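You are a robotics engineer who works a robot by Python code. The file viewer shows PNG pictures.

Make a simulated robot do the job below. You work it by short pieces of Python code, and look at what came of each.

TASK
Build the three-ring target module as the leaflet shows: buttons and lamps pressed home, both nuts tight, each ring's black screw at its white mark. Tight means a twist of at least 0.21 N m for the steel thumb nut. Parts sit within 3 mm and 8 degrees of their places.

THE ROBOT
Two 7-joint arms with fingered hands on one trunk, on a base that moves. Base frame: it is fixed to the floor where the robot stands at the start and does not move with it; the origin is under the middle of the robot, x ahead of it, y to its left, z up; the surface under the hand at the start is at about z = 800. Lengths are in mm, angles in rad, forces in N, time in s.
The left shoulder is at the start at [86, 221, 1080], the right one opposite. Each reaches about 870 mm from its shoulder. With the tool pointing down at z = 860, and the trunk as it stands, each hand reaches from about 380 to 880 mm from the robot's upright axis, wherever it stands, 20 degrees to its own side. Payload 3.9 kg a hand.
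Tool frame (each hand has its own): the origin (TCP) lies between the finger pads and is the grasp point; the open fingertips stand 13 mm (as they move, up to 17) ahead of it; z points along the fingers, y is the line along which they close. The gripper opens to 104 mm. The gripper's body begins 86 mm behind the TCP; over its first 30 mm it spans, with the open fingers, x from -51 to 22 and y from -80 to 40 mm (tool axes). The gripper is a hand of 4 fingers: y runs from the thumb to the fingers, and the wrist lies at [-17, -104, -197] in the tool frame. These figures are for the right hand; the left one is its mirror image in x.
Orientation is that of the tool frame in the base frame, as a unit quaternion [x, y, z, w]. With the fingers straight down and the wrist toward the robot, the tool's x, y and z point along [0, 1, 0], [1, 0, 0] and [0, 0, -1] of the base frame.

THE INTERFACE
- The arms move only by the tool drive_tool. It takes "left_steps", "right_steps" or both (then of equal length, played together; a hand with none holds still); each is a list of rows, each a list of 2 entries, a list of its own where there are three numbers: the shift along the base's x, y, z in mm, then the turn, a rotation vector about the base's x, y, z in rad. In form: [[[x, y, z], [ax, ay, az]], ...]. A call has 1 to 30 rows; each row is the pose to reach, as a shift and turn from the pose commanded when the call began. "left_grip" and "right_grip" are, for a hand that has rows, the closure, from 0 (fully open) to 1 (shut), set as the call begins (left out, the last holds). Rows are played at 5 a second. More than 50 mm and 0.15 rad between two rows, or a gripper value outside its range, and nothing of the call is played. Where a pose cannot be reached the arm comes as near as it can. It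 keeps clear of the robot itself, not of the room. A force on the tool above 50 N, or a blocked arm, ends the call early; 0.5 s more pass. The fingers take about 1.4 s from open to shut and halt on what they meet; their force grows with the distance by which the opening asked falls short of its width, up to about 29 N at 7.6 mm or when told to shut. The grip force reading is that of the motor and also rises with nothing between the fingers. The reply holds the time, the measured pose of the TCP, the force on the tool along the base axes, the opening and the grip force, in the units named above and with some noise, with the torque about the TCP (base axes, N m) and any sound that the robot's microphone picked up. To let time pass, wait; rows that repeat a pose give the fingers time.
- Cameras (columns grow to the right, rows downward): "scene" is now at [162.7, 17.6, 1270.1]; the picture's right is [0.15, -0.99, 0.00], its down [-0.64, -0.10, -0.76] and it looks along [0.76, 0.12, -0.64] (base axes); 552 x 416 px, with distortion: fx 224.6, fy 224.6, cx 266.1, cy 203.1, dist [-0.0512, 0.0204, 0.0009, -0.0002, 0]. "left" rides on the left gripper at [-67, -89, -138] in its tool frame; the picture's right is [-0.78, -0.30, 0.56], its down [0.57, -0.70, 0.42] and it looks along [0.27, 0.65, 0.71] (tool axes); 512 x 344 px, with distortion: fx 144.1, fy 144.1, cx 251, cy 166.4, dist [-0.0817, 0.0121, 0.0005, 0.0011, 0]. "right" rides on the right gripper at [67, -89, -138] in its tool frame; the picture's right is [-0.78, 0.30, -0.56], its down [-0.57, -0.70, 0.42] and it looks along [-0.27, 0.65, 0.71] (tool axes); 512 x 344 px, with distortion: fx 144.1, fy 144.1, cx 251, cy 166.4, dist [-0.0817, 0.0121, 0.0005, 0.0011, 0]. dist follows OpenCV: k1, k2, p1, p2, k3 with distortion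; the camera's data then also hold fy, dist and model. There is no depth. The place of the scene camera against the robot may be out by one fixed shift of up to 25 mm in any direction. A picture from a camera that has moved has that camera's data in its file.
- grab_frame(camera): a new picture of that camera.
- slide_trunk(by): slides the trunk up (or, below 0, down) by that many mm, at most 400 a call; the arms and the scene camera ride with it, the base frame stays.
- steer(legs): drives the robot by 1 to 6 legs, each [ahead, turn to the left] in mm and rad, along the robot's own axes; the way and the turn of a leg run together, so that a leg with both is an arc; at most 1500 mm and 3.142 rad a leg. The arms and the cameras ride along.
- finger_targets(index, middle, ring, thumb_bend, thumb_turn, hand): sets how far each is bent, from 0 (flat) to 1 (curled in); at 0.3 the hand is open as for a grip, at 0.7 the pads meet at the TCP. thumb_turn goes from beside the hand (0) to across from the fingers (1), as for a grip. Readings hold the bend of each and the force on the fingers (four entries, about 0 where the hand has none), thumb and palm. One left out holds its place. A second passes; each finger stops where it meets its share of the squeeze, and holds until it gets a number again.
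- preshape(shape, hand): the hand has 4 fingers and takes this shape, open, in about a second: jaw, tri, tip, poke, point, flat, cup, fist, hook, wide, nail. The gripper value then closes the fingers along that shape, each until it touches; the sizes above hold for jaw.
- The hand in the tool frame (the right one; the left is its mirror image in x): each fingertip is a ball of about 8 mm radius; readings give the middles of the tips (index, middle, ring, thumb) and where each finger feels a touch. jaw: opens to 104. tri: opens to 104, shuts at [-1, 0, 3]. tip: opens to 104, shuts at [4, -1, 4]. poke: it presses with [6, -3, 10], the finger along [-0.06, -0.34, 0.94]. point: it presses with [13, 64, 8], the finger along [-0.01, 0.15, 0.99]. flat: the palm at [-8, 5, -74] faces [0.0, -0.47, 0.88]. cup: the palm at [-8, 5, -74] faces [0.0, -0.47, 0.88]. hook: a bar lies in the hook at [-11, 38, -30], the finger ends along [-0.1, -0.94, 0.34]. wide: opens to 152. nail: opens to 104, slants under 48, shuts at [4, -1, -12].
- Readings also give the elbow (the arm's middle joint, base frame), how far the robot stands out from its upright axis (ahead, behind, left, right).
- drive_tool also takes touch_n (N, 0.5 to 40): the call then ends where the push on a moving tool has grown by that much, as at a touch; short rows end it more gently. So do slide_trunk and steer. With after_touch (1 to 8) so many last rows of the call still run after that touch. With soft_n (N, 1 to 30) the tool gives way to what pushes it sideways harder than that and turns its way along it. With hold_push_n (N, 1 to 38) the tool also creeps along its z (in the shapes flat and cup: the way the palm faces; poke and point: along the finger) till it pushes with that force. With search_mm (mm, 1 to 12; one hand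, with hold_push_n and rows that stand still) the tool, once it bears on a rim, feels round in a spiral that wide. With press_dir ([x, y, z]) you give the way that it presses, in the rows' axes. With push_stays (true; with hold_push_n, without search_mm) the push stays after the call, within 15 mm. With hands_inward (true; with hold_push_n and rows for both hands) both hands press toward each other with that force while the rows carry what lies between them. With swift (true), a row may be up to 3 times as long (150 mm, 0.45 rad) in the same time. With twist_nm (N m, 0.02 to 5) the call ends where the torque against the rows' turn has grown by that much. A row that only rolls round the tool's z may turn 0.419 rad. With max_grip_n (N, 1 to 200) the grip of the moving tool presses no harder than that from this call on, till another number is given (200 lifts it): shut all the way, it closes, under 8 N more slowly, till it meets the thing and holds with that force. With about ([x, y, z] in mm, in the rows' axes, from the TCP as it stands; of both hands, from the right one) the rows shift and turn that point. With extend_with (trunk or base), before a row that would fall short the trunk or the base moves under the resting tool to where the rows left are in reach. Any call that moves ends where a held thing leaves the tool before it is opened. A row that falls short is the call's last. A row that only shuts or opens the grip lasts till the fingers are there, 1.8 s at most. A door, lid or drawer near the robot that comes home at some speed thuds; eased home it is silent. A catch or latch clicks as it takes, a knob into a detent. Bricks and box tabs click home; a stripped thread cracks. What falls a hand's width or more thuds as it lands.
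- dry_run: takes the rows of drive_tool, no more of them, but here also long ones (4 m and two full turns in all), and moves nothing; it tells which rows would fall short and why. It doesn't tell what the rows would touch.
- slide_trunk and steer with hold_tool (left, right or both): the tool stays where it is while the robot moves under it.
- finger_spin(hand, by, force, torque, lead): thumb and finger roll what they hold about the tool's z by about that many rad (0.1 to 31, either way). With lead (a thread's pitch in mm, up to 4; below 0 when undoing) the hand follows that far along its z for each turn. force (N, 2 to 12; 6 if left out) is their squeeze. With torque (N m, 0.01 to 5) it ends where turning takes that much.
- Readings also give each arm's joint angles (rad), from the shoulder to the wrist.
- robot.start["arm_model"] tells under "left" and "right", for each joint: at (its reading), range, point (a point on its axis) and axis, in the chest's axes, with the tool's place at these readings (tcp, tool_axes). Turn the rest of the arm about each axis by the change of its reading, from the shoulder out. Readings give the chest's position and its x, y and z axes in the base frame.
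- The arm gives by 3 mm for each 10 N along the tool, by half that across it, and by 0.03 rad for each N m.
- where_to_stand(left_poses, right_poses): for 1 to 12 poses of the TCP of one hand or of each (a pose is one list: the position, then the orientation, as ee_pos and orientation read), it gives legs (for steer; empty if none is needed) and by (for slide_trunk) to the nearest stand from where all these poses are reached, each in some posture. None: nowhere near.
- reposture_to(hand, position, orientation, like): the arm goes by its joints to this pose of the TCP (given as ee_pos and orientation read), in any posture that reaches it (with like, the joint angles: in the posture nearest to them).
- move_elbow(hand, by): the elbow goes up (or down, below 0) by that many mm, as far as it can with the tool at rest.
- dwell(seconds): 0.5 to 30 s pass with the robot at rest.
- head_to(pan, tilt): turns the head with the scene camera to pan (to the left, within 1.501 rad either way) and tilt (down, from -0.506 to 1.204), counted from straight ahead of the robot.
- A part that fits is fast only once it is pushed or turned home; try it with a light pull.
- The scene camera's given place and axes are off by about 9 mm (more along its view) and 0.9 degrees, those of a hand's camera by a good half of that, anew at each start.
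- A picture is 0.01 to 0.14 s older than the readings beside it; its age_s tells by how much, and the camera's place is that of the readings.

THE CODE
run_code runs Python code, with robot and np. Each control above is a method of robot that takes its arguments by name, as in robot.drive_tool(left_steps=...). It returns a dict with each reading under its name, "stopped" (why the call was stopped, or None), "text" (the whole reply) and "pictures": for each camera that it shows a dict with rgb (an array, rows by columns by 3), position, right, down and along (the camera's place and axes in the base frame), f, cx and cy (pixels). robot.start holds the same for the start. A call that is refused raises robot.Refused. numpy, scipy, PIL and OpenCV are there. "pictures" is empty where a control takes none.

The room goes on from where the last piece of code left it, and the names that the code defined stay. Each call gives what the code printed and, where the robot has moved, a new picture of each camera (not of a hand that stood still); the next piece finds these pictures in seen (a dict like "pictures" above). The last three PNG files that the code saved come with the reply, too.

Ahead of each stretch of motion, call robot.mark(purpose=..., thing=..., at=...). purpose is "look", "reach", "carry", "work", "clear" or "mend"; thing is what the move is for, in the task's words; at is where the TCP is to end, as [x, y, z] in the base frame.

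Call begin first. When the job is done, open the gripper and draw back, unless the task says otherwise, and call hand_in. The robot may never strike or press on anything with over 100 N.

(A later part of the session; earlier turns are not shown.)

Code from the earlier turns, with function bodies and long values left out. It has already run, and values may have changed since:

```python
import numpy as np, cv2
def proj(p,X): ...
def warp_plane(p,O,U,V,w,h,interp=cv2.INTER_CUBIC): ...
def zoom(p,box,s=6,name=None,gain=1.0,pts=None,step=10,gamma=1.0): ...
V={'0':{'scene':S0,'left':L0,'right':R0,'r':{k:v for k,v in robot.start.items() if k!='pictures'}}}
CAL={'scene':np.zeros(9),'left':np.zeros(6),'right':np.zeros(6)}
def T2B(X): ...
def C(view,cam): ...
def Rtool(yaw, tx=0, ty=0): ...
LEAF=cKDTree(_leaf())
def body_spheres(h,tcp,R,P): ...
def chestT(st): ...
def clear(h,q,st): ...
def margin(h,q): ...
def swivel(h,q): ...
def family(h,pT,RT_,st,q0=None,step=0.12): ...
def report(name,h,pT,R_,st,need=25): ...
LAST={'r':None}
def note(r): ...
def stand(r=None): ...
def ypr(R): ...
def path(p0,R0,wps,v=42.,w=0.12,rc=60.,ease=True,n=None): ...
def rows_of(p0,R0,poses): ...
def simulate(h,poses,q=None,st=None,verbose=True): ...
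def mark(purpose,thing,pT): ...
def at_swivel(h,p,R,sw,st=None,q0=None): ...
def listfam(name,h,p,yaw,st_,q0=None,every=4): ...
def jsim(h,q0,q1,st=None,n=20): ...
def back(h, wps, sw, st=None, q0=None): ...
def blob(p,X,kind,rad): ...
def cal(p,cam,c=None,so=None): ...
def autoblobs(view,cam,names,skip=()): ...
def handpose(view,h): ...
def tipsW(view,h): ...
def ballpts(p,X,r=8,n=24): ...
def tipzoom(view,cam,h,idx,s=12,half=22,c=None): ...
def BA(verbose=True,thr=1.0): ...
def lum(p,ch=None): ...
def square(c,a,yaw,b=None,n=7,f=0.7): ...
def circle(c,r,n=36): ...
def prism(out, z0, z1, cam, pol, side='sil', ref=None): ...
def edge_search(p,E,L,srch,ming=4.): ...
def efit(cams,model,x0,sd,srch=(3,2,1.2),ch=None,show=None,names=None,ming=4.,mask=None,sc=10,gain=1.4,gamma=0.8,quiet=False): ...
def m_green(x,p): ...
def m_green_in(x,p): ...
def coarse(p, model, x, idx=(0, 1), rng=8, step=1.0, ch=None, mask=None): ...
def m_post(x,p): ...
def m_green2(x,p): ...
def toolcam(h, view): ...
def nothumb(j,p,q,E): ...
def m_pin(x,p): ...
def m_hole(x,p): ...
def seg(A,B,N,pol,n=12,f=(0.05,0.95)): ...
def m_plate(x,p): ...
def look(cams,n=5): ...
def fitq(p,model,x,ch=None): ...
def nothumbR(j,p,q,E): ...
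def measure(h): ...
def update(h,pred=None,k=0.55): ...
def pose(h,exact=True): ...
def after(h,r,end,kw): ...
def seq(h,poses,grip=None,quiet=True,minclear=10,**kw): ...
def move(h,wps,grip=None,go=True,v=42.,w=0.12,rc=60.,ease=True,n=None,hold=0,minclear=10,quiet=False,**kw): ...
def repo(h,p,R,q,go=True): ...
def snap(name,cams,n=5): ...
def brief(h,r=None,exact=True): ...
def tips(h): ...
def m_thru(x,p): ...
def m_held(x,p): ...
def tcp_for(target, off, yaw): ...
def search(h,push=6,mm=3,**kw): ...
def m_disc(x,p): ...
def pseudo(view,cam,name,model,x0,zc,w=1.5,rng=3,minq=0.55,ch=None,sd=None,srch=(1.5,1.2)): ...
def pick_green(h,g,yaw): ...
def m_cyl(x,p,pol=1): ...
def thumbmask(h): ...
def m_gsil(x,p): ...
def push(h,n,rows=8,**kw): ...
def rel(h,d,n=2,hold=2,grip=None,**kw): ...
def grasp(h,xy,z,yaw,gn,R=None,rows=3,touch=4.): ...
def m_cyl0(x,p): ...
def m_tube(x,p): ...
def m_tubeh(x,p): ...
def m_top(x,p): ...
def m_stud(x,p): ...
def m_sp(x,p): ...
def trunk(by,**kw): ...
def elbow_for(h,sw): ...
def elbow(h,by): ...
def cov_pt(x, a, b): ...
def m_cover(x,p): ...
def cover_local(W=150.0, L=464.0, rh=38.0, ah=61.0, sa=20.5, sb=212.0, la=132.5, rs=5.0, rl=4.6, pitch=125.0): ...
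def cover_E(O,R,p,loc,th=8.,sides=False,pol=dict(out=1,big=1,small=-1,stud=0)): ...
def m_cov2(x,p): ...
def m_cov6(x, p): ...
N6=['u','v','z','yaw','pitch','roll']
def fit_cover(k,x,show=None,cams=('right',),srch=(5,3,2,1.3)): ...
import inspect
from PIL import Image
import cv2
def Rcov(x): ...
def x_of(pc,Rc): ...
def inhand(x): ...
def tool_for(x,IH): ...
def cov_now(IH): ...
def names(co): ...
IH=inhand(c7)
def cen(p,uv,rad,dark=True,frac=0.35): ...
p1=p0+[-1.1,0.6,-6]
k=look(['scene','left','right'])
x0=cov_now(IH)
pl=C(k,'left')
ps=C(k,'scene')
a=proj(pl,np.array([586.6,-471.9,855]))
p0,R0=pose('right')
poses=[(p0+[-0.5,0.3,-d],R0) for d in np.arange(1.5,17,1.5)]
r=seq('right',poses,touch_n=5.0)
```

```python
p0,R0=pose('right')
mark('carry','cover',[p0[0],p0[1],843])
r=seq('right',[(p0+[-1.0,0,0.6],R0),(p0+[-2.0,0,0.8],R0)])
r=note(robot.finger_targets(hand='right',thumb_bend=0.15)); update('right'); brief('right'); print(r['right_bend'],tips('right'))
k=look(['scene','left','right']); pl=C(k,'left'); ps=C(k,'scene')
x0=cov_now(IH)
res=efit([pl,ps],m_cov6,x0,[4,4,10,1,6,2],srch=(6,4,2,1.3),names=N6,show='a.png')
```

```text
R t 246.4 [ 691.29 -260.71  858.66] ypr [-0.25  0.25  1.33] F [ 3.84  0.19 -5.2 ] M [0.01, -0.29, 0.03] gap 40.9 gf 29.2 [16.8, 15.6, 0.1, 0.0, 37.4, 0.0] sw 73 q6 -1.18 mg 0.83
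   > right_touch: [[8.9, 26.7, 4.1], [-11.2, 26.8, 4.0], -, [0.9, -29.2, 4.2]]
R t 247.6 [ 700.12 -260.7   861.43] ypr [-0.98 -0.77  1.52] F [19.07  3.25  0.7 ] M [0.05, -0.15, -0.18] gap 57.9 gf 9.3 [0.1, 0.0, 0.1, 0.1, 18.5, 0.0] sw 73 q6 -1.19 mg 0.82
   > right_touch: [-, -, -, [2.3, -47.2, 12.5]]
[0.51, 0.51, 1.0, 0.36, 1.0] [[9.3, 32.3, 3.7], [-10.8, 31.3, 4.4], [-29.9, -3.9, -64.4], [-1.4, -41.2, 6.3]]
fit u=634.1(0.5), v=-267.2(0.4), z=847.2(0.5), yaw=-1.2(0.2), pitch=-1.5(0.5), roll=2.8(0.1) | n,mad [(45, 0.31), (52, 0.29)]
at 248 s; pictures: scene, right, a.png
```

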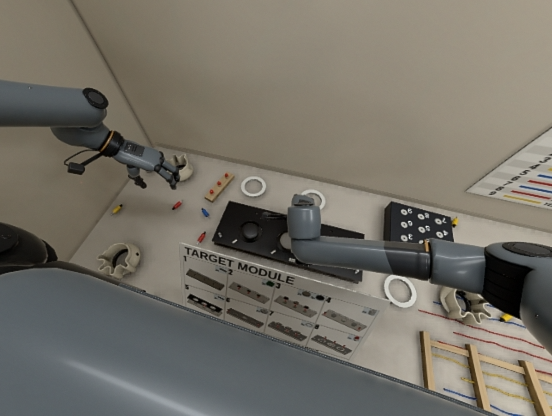

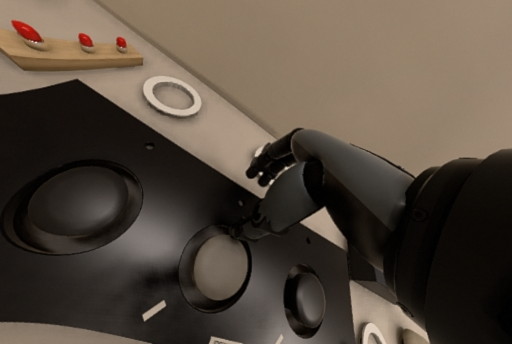

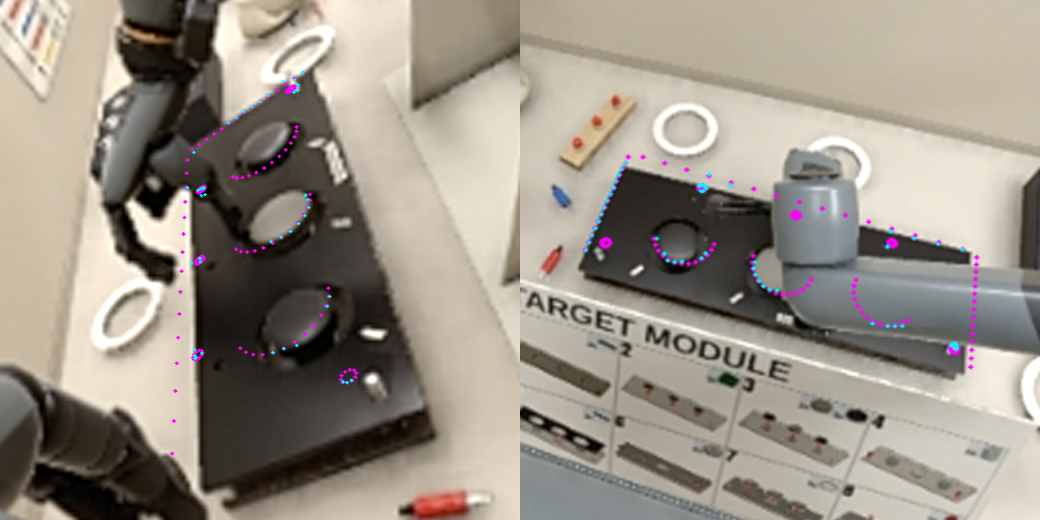

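```python
mark('clear','cover',[694,-261,905])
rows=[[T2B(np.array(d,float)).tolist(),[0,0,0]] for d in ([2,0,3],[3,0,12],[3,0,28],[3,0,45])]
r=note(robot.drive_tool(right_steps=rows,right_grip=0.5)); update('right'); brief('right')
k=look(['scene','left','right']); pl=C(k,'left'); ps=C(k,'scene'); pr=C(k,'right')
x0=np.array([627.3,-260,840,-0.24,0,0])
res=efit([pl,ps],m_cov6,x0,[4,4,4,1,3,1],srch=(4,3,2,1.3),names=N6,show='a.png')
res=fit_cover(k,x0,show='b.png',cams=('right',))
```

```text
R t 249.0 [ 693.4  -259.41  903.81] ypr [-0.47  0.37  1.28] F [-0.06  0.13  0.  ] M [-0.01, 0.01, 0.03] gap 51.6 gf 0.0 [0.1, 0.0, 0.0, 0.0, 0.0, 0.0] sw 73 q6 -1.27 mg 0.74
fit u=628.4(0.3), v=-259.9(0.3), z=838.1(0.3), yaw=-0.2(0.1), pitch=-0.7(0.3), roll=-0.0(0.1) | n,mad [(74, 0.16), (63, 0.22)]
fit u=626.5(0.1), v=-260.8(0.3), z=838.8(0.2), yaw=-0.3(0.1), pitch=-0.4(0.2), roll=0.1(0.1) | n,mad [(77, 0.1)]
at 249 s; pictures: scene, right, a.png, b.png
```

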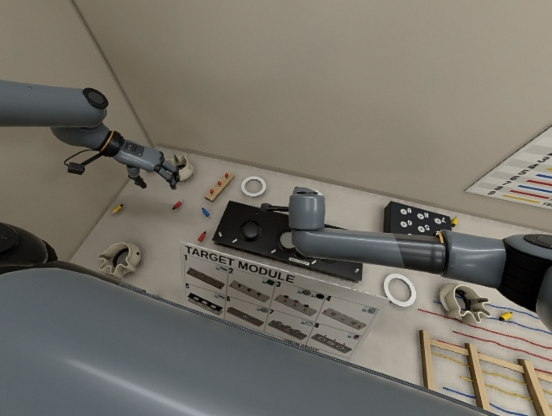

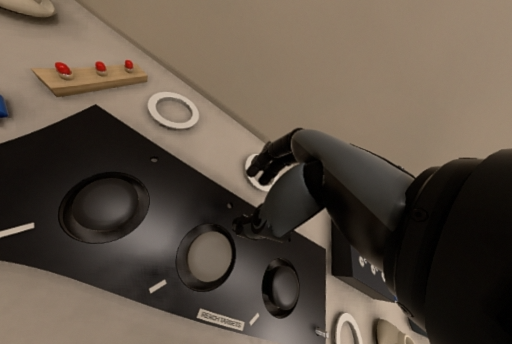

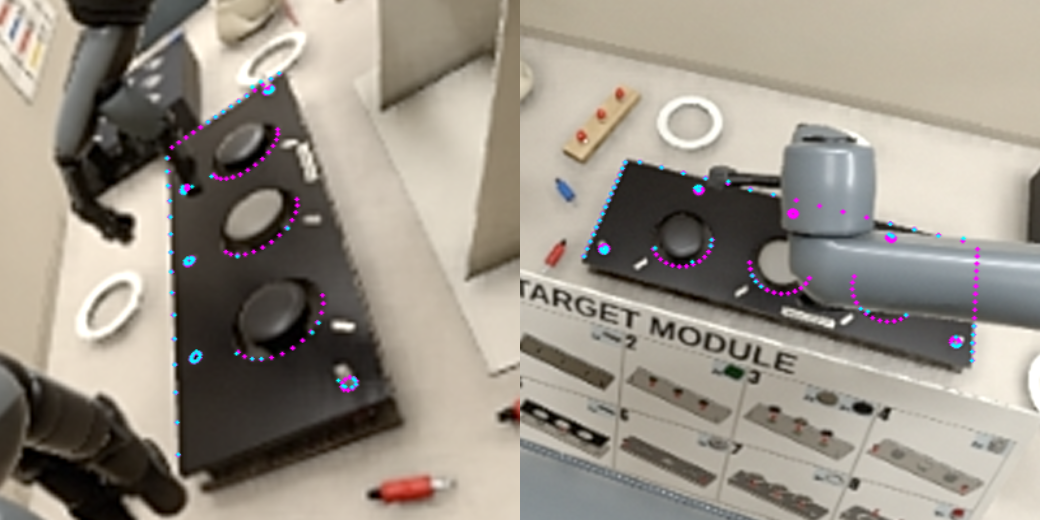

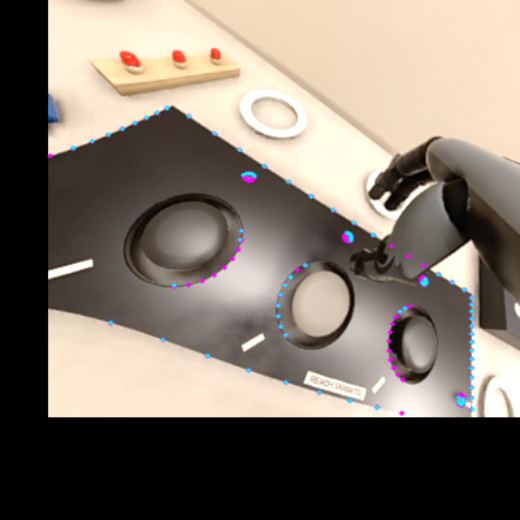

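```python
import os
print(LEAF if not callable(LEAF) else '')
for key in list(V.keys())[:22]:
    print(key,[(c,np.round(C(key,c)['position']).tolist()) for c in V[key]])
print([f for f in os.listdir('.') if f.endswith('.png')])
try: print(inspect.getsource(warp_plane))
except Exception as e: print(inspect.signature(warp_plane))
```

```text
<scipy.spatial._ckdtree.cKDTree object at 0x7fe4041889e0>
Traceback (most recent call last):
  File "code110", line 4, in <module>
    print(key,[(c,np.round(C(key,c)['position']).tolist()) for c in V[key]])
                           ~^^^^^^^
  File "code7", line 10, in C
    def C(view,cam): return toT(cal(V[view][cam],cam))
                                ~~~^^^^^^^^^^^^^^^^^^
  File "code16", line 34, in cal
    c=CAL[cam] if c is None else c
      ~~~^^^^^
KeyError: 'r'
at 249 s; pictures: none, as the robot has not moved
```

```python
for key in list(V.keys())[:20]:
    print(key,[(c,np.round(C(key,c)['position']).tolist()) for c in V[key] if c in CAL])
print([f for f in os.listdir('.') if f.endswith('.png')])
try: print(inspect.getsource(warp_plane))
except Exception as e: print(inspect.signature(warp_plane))
```

```text
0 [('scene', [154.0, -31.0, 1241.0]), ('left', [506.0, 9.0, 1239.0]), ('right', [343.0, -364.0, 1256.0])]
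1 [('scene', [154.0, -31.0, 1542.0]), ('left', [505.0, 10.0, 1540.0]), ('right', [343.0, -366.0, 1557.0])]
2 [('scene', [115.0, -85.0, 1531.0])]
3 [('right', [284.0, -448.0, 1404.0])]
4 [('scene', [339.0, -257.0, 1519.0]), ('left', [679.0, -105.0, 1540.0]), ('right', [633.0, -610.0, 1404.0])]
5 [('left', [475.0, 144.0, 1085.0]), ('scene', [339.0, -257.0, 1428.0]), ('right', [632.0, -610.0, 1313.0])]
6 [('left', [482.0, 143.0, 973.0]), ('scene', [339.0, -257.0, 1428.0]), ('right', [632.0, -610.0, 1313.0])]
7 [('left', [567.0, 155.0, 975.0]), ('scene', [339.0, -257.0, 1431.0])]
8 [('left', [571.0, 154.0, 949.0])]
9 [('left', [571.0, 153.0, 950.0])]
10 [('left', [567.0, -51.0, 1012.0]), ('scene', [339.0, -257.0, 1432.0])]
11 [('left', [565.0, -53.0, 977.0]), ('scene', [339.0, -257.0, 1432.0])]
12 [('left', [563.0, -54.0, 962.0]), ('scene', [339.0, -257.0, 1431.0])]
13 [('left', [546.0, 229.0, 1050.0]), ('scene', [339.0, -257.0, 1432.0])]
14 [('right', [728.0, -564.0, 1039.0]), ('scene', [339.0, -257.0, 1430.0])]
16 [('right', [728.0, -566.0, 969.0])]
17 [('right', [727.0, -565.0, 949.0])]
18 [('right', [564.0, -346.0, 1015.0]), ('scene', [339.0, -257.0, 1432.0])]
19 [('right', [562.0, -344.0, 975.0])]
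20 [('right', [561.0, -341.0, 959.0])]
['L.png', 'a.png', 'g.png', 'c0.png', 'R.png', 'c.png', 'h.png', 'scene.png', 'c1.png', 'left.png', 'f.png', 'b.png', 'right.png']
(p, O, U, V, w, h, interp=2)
at 249 s; pictures: none, as the robot has not moved
```

```python
for nm,(key,cam) in {'a.png':('0','scene'),'b.png':('3','right')}.items():
    im=np.clip(np.asarray(V[key][cam]['rgb'],float),0,255).astype(np.uint8)
    Image.fromarray(cv2.resize(im,None,fx=2.5,fy=2.5,interpolation=cv2.INTER_CUBIC)).save(nm)
p_=C('48','left'); a=proj(p_,np.array([358,73,808.])); 
zoom(p_,(int(a[0])-30,int(a[1])-22,int(a[0])+30,int(a[1])+22),s=14,name='c.png',gain=1.0)
```

```text
at 249 s; pictures: a.png, b.png, c.png
```

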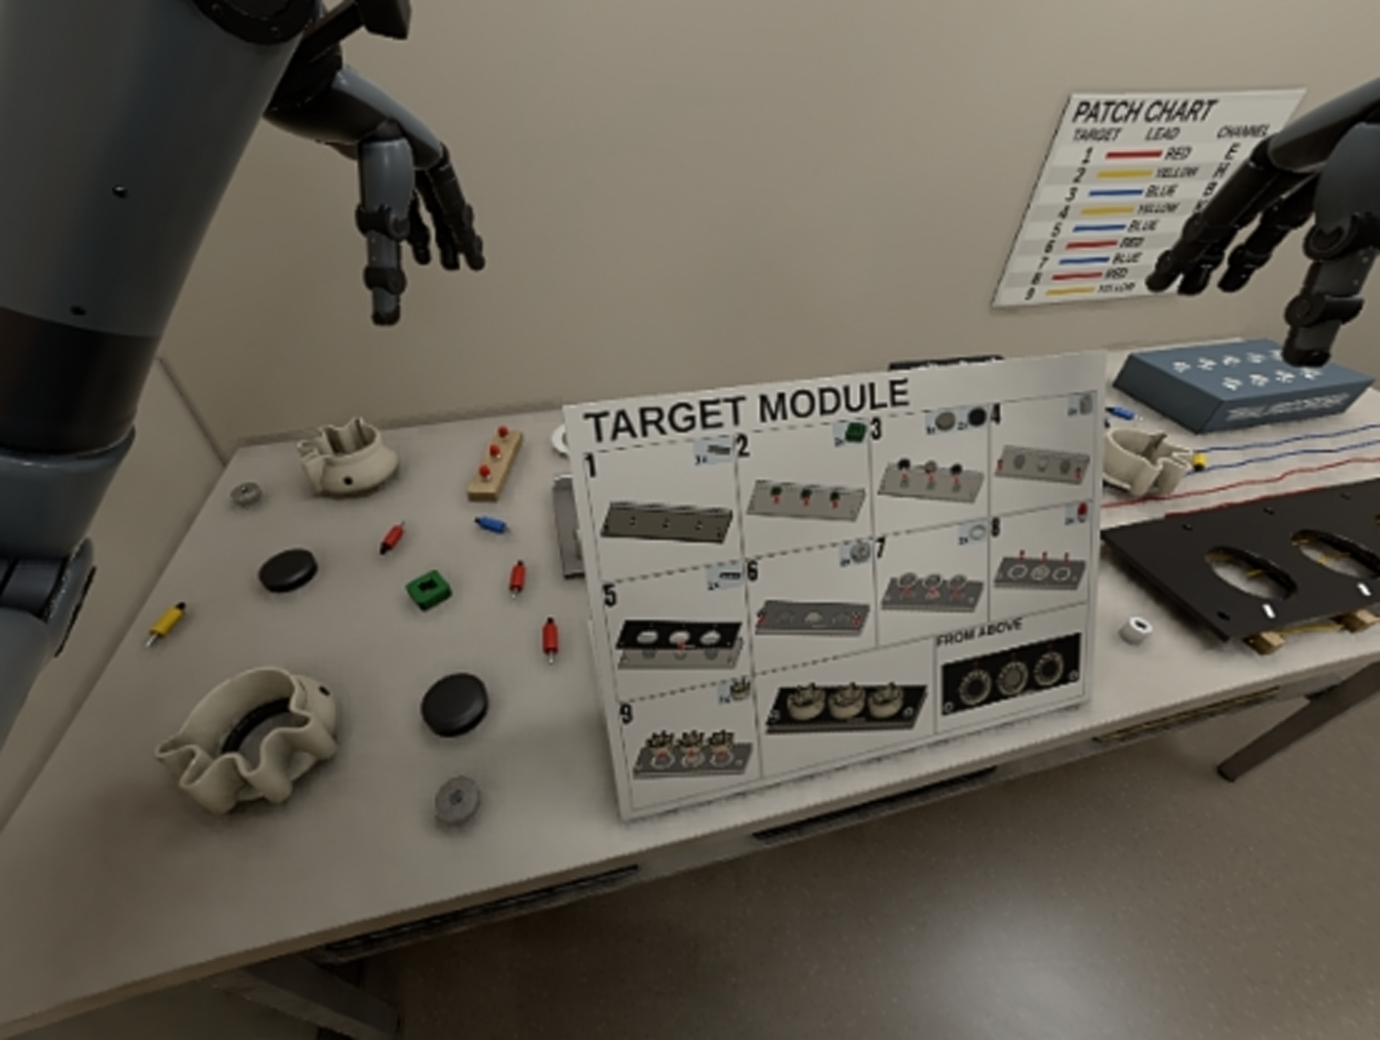

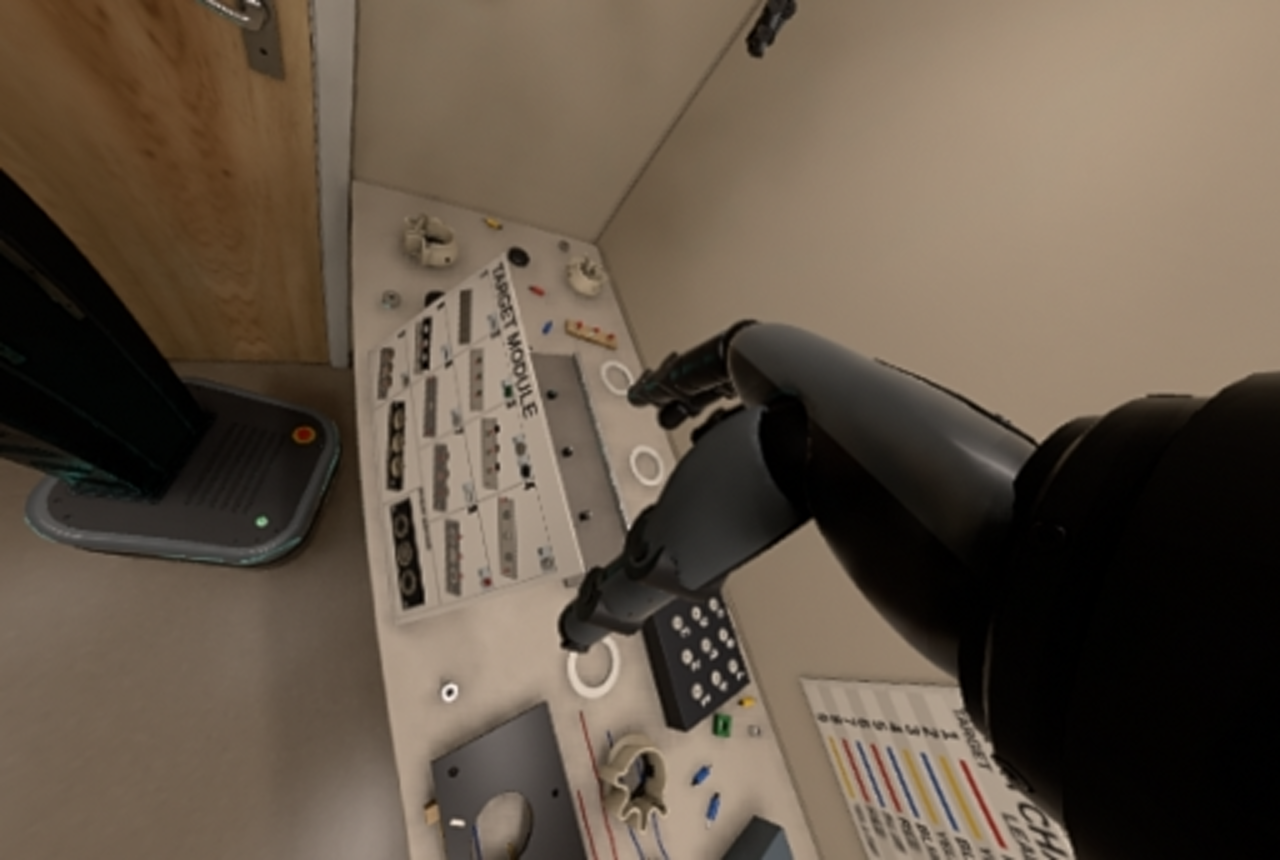

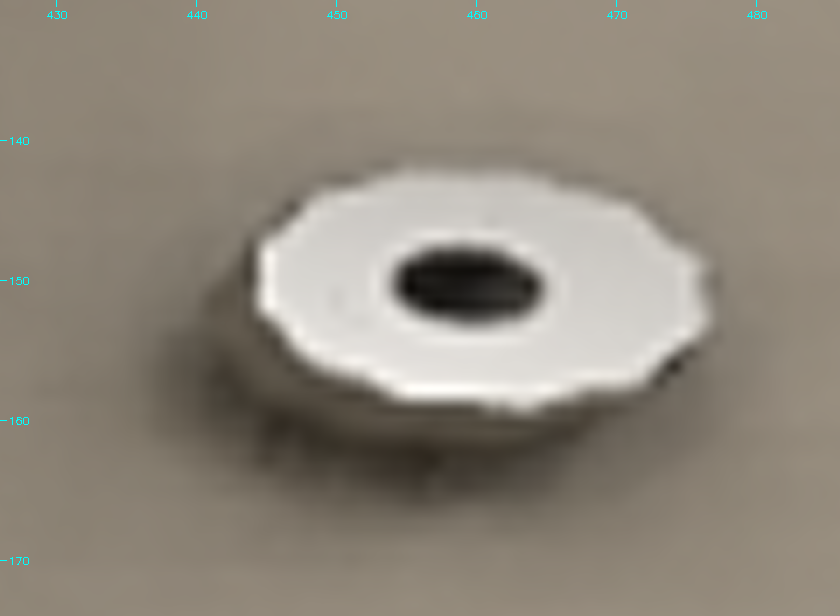

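```python
def m_nut(x,p):
    u,v,z1,r,ri=x[:5]
    return np.vstack([prism(circle((u,v),r,24),z1,z1,p,PN[0],'top'),prism(circle((u,v),ri,14),z1,z1,p,1,'top')])
PN=[-1]
vis=[]
for key in V:
    for c_ in ('left','scene'):
        if c_ in V[key]:
            p_=C(key,c_)
            for nm,X in (('n1',(358,73,812.)),('n2',(796,346,812.))):
                d=np.array(X)-p_['position']
                if d@p_['along']>0.35*np.linalg.norm(d):
                    a=proj(p_,np.array(X)); H_,W_=p_['rgb'].shape[:2]
                    if 15<a[0]<W_-15 and 12<a[1]<H_-12 and np.linalg.norm(d)<480: vis.append((nm,key,c_,round(np.linalg.norm(d)),a))
for nm in ('n1','n2'):
    L_=[x for x in vis if x[0]==nm]; print(nm,[(x[1],x[2],x[3]) for x in L_])
    tiles=[]
    for x in L_[:24]:
        p_=C(x[1],x[2]); a=x[4]; R_=int(max(14,5500/x[3]))
        M=np.array([[2*R_/200,0,a[0]-R_],[0,2*R_/200,a[1]-R_]])
        t=cv2.warpAffine(np.clip(np.asarray(p_['rgb'],float)*1.2,0,255).astype(np.uint8),M,(200,200),flags=cv2.INTER_CUBIC|cv2.WARP_INVERSE_MAP)
        cv2.putText(t,x[1]+x[2][0],(3,15),0,0.5,(0,255,255),1); tiles.append(t)
    while len(tiles)%6: tiles.append(np.zeros((200,200,3),np.uint8))
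    Image.fromarray(np.vstack([np.hstack(tiles[i:i+6]) for i in range(0,len(tiles),6)])).save(nm+'.png')
```

```text
n1 [('5', 'left', 306), ('30', 'left', 189), ('31', 'left', 288), ('33', 'left', 334), ('35', 'left', 334), ('42', 'left', 381), ('43', 'left', 381), ('47', 'left', 381), ('48', 'left', 381), ('49', 'left', 381), ('50', 'left', 381), ('51', 'left', 381), ('52', 'left', 381), ('53', 'left', 381)]
n2 [('5', 'left', 467), ('13', 'left', 364), ('26', 'left', 323), ('27', 'left', 310)]
at 249 s; pictures: n1.png, n2.png
```

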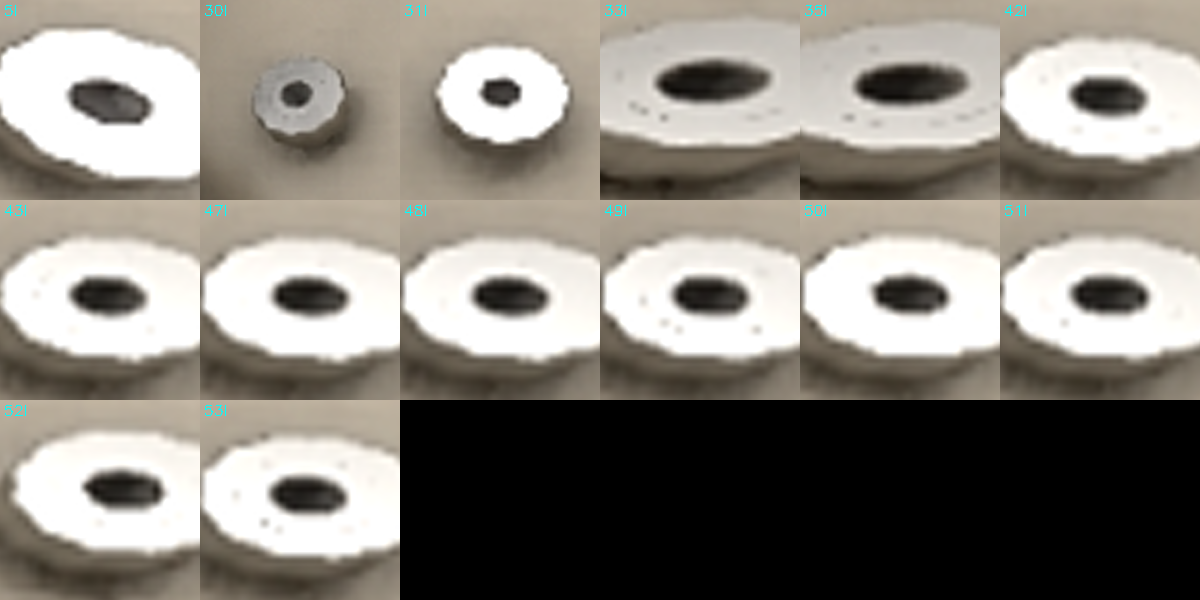

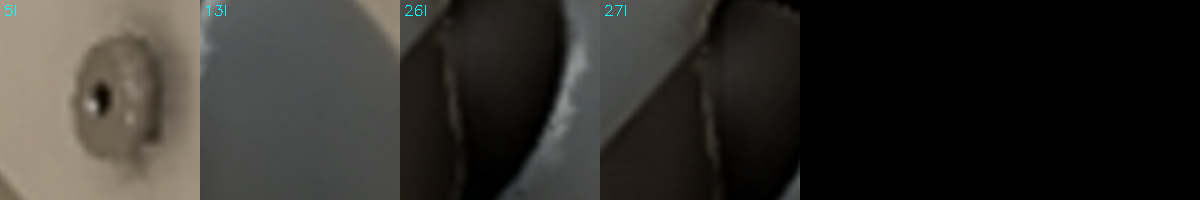

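```python
cams=[C(k_,'left') for k_ in ('5','30','31','33','48','53')]
xn=efit(cams,m_nut,[358,73,812,17,5.3],[4,4,4,2,2],names=['u','v','z1','r','ri'],srch=(4,2.5,1.3))
print(xn)
xn1=np.array(xn[0] if isinstance(xn,tuple) else xn)
p_=C('30','left'); a=proj(p_,np.array([*xn1[:3]]))
pts=[proj(p_,np.array([xn1[0]+xn1[3]*np.cos(t),xn1[1]+xn1[3]*np.sin(t),z])) for t in np.linspace(0,6.28,16) for z in (xn1[2],800.4)]
zoom(p_,(int(a[0])-22,int(a[1])-20,int(a[0])+22,int(a[1])+24),s=16,name='a.png',gain=1.6,pts=pts)
p_=C('33','left'); a=proj(p_,np.array([*xn1[:3]]))
pts=[proj(p_,np.array([xn1[0]+xn1[3]*np.cos(t),xn1[1]+xn1[3]*np.sin(t),z])) for t in np.linspace(0,6.28,16) for z in (xn1[2],800.4)]
zoom(p_,(int(a[0])-45,int(a[1])-20,min(511,int(a[0])+35),int(a[1])+28),s=11,name='b.png',gain=1.6,pts=pts)
print(pose('left'),np.round(LAST['r']['left_joint angles'],2))
st=stand()
for yaw in (-90,-110,-130,-150):
    listfam('n1 yaw %d'%yaw,'left',np.array([358,73,814.]),yaw,st,q0=np.array(LAST['r']['left_joint angles']),every=6)
```

```text
fit u=358.4(0.2), v=73.6(0.2), z1=815.2(0.4), r=14.7(0.1), ri=4.8(0.1) | n,mad [(37, 0.3), (32, 0.57), (38, 0.69), (7, 0.93), (38, 0.14), (38, 0.16)]
[358.39  73.62 815.18  14.74   4.83]
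(array([630.06, 132.84, 988.16]), array([[ 0.94,  0.34, -0.  ],
       [ 0.34, -0.94,  0.  ],
       [ 0.  , -0.  , -1.  ]])) [ 0.65  1.79 -1.21  1.79  2.52 -0.8  -1.58]
n1 yaw -90 left chest 1355.4
   sw  109 [-0.86, 1.06, -0.08, 1.99, 1.64, -0.94, -1.85] [ 29. 215.  81.]
   sw  124 [-0.81, 1.27, -0.22, 1.99, 1.81, -0.76, -1.88] [ 29. 190.  81.]
   sw  136 [-0.7, 1.44, -0.4, 1.99, 2.0, -0.62, -1.95] [ 29. 174.  81.]
   sw  145 [-0.53, 1.54, -0.61, 1.98, 2.17, -0.54, -2.05] [ 29. 168.  81.]
n1 yaw -110 left chest 1355.4
   sw   93 [-0.77, 0.92, -0.06, 1.99, 1.43, -1.27, -2.01] [ 24. 227.  81.]
   sw  108 [-0.74, 1.14, -0.19, 1.99, 1.58, -1.07, -2.0] [ 24. 203.  81.]
   sw  122 [-0.65, 1.33, -0.37, 1.99, 1.73, -0.9, -2.01] [ 24. 181.  81.]
   sw  133 [-0.5, 1.48, -0.58, 2.0, 1.87, -0.77, -2.05] [ 24. 170.  81.]
   sw  141 [-0.3, 1.56, -0.82, 2.0, 1.98, -0.68, -2.1] [ 24. 166.  81.]
   sw  147 [-0.08, 1.61, -1.08, 2.0, 2.08, -0.61, -2.16] [ 24. 166.  81.]
n1 yaw -130 left chest 1355.4
   sw   87 [-0.68, 0.92, -0.14, 2.0, 1.29, -1.43, -2.18] [ 30. 227.  81.]
   sw  102 [-0.63, 1.14, -0.28, 2.01, 1.44, -1.24, -2.14] [ 30. 202.  81.]
   sw  116 [-0.53, 1.32, -0.47, 2.01, 1.57, -1.07, -2.13] [ 30. 180.  81.]
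   sw  127 [-0.36, 1.46, -0.7, 2.02, 1.68, -0.93, -2.14] [ 30. 171.  81.]
   sw  135 [-0.15, 1.54, -0.95, 2.03, 1.76, -0.83, -2.15] [ 30. 167.  81.]
   sw  141 [0.07, 1.58, -1.21, 2.04, 1.83, -0.76, -2.18] [ 30. 167.  81.]
   sw  147 [0.3, 1.59, -1.47, 2.04, 1.89, -0.7, -2.2] [ 30. 169.  81.]
n1 yaw -150 left chest 1355.4
   sw   68 [-0.63, 0.71, -0.13, 2.0, 0.99, -1.73, -2.43] [ 42. 237.  81.]
   sw   84 [-0.61, 0.93, -0.25, 2.02, 1.15, -1.56, -2.35] [ 42. 234.  81.]
   sw   98 [-0.54, 1.14, -0.4, 2.04, 1.29, -1.38, -2.28] [ 42. 200.  81.]
   sw  111 [-0.41, 1.32, -0.6, 2.05, 1.41, -1.21, -2.25] [ 42. 181.  81.]
   sw  122 [-0.22, 1.44, -0.84, 2.06, 1.49, -1.08, -2.23] [ 42. 172.  81.]
   sw  130 [-0.01, 1.51, -1.09, 2.07, 1.56, -0.98, -2.22] [ 42. 169.  81.]
   sw  136 [0.21, 1.54, -1.35, 2.08, 1.61, -0.89, -2.22] [ 42. 170.  81.]
   sw  142 [0.44, 1.55, -1.62, 2.08, 1.65, -0.82, -2.23] [ 42. 173.  81.]
   sw  148 [0.67, 1.53, -1.88, 2.07, 1.71, -0.74, -2.24] [ 42. 178.  81.]
at 249 s; pictures: a.png, b.png
```

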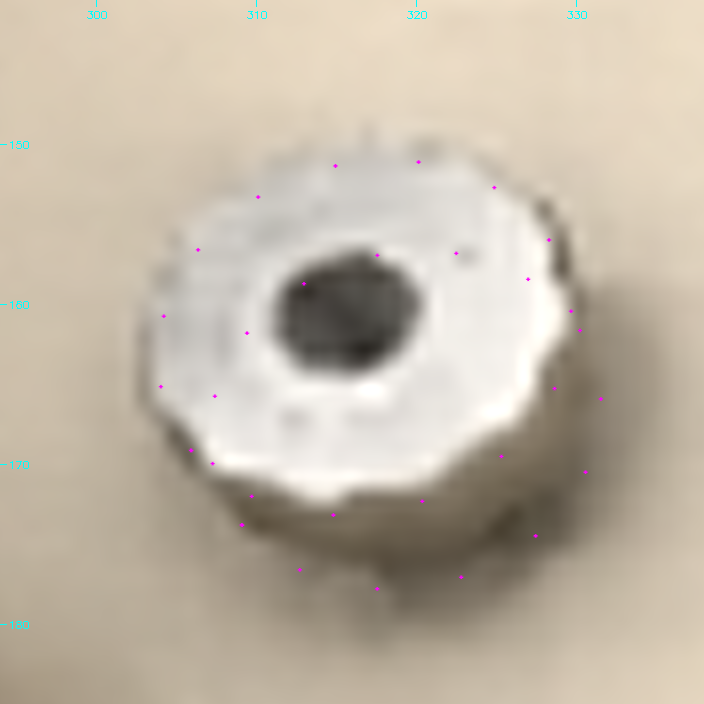

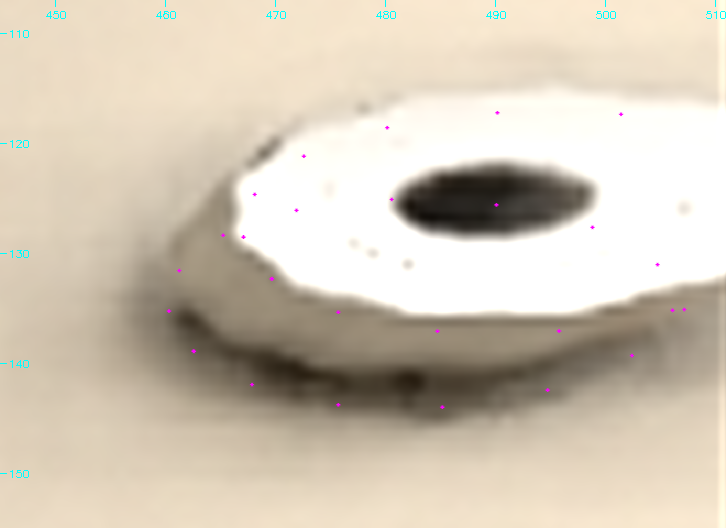

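```python
move('right',[((693,-300,945),Rtool(0)),((680,-520,950),Rtool(25)),((600,-730,950),Rtool(70))],go=False)
ql=np.array(LAST['r']['left_joint angles']); p0,R0=pose('left')
for yaw in (-90,-110):
    P1=path(p0,R0,[((420,90,900),Rtool(yaw)),((358,74,870),Rtool(yaw)),((358,74,814),Rtool(yaw))]); o=simulate('left',P1,q=ql)
    for y2 in (-90,-105,-120):
        P2=path(np.array([358,74,814.]),Rtool(yaw),[((358,74,880),Rtool(yaw)),((560,50,895),Rtool(y2)),((588.4,-48,885),Rtool(y2)),((588.4,-48,852),Rtool(y2))]); o2=simulate('left',P2,q=o[-1][0])
for yaw in (-30,-50,-70):
    listfam('n2 yaw %d'%yaw,'left',np.array([796,346,814.]),yaw,st,q0=ql,every=6)
for yaw in (-75,-90,-105):
    listfam('stud R yaw %d'%yaw,'left',np.array([586.6,-472,852.]),yaw,st,q0=ql,every=6)
```

```text
sim right 15 rows: ik err 0.1 min clear leaf/wall/table [ 76. 159. 185.] swivel [ 74.  82.  93. 106. 118. 131. 137. 140. 140.] margin 0.14 q end [1.36, 1.65, -2.42, 1.61, 0.0, 0.73, 0.77]
sim left 11 rows: ik err 0.0 min clear leaf/wall/table [ 27. 159.  81.] swivel [130. 133. 137. 141. 145. 149. 154. 159. 163. 164. 164. 164.] margin 0.20 q end [0.24, 1.65, -1.48, 1.94, 2.66, -0.43, -2.42]
sim left 12 rows: ik err 0.0 min clear leaf/wall/table [ 25. 167. 100.] swivel [164. 156. 143. 131. 123. 118. 118.] margin 0.20 q end [0.7, 1.37, -1.47, 1.92, 1.99, -0.51, -1.37]
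sim left 12 rows: ik err 0.0 min clear leaf/wall/table [ 24. 167. 100.] swivel [164. 155. 140. 128. 119. 115. 115.] margin 0.20 q end [0.71, 1.3, -1.41, 1.85, 2.02, -0.72, -1.58]
sim left 12 rows: ik err 0.1 min clear leaf/wall/table [ 23. 167. 100.] swivel [164. 154. 138. 125. 116. 111. 111.] margin 0.20 q end [0.73, 1.24, -1.39, 1.79, 1.98, -0.91, -1.74]
sim left 11 rows: ik err 0.0 min clear leaf/wall/table [ 25. 158.  81.] swivel [130. 132. 135. 138. 140. 143. 147. 151. 154. 155. 156. 156.] margin 0.32 q end [0.28, 1.63, -1.48, 1.99, 2.22, -0.54, -2.25]
sim left 12 rows: ik err 0.0 min clear leaf/wall/table [ 21. 168. 100.] swivel [155. 149. 139. 130. 122. 117. 117.] margin 0.36 q end [0.66, 1.37, -1.42, 1.93, 1.97, -0.53, -1.35]
sim left 12 rows: ik err 0.0 min clear leaf/wall/table [ 21. 168. 100.] swivel [155. 148. 136. 126. 118. 113. 113.] margin 0.36 q end [0.67, 1.3, -1.37, 1.85, 1.99, -0.74, -1.57]
sim left 12 rows: ik err 0.0 min clear leaf/wall/table [ 21. 168. 100.] swivel [155. 147. 134. 123. 114. 109. 109.] margin 0.36 q end [0.69, 1.23, -1.34, 1.79, 1.96, -0.93, -1.73]
n2 yaw -30 left chest 1355.4
n2 yaw -50 left chest 1355.4
n2 yaw -70 left chest 1355.4
stud R yaw -75 left chest 1355.4
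   sw   21 [0.31, 0.11, -1.11, 1.54, 0.4, -0.92, -0.12] [-43. 291. 119.]
   sw   37 [0.48, 0.22, -1.28, 1.56, 0.46, -0.83, 0.09] [-27. 291. 119.]
   sw   53 [0.66, 0.28, -1.46, 1.57, 0.5, -0.72, 0.31] [  8. 291. 119.]
   sw   67 [0.84, 0.32, -1.64, 1.57, 0.49, -0.62, 0.54] [ 29. 291. 119.]
   sw   80 [1.0, 0.31, -1.81, 1.56, 0.45, -0.51, 0.79] [ 29. 291. 119.]
   sw   91 [1.15, 0.29, -1.96, 1.54, 0.35, -0.42, 1.05] [ 29. 291. 119.]
   sw  101 [1.26, 0.25, -2.08, 1.52, 0.22, -0.35, 1.33] [ 29. 291. 119.]
   sw  109 [1.35, 0.21, -2.17, 1.48, 0.06, -0.29, 1.61] [ 29. 291. 119.]
   sw  116 [1.42, 0.17, -2.25, 1.44, -0.12, -0.24, 1.89] [ 29. 291. 119.]
stud R yaw -90 left chest 1355.4
   sw   24 [0.37, 0.09, -1.06, 1.5, 0.65, -0.99, -0.48] [-41. 287. 119.]
   sw   40 [0.54, 0.2, -1.24, 1.52, 0.75, -0.86, -0.31] [-14. 287. 119.]
   sw   56 [0.72, 0.27, -1.43, 1.54, 0.83, -0.72, -0.14] [ 26. 287. 119.]
   sw   72 [0.9, 0.31, -1.62, 1.55, 0.87, -0.57, 0.05] [ 43. 287. 119.]
   sw   86 [1.07, 0.3, -1.8, 1.54, 0.86, -0.42, 0.26] [ 43. 287. 119.]
   sw   97 [1.21, 0.27, -1.96, 1.53, 0.77, -0.29, 0.51] [ 43. 287. 119.]
   sw  105 [1.29, 0.24, -2.07, 1.5, 0.61, -0.19, 0.77] [ 43. 287. 119.]
   sw  109 [1.34, 0.21, -2.14, 1.46, 0.4, -0.12, 1.04] [ 43. 287. 119.]
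   sw  112 [1.37, 0.2, -2.18, 1.42, 0.18, -0.07, 1.31] [ 43. 287. 119.]
   sw  113 [1.37, 0.19, -2.2, 1.37, -0.07, -0.02, 1.56] [ 43. 287. 119.]
stud R yaw -105 left chest 1355.4
   sw   27 [0.46, 0.07, -1.04, 1.42, 0.87, -1.08, -0.79] [-26. 260. 119.]
   sw   45 [0.62, 0.17, -1.22, 1.44, 1.02, -0.94, -0.67] [  3. 260. 119.]
   sw   62 [0.8, 0.24, -1.41, 1.46, 1.16, -0.78, -0.56] [ 46. 260. 119.]
   sw   79 [0.99, 0.26, -1.6, 1.47, 1.29, -0.6, -0.47] [ 68. 260. 119.]
   sw   95 [1.17, 0.25, -1.79, 1.48, 1.44, -0.43, -0.39] [ 68. 260. 119.]
   sw  112 [1.35, 0.19, -1.97, 1.48, 1.62, -0.26, -0.37] [ 68. 260. 119.]
   sw  125 [1.47, 0.12, -2.07, 1.46, 1.88, -0.15, -0.49] [ 68. 260. 119.]
   sw  132 [1.52, 0.08, -2.1, 1.43, 2.16, -0.13, -0.7] [ 68. 260. 119.]
   sw  136 [1.56, 0.04, -2.11, 1.39, 2.43, -0.14, -0.92] [ 68. 260. 119.]
   sw  140 [1.59, 0.01, -2.13, 1.34, 2.7, -0.16, -1.15] [ 68. 260. 119.]
at 249 s; pictures: none, as the robot has not moved
```

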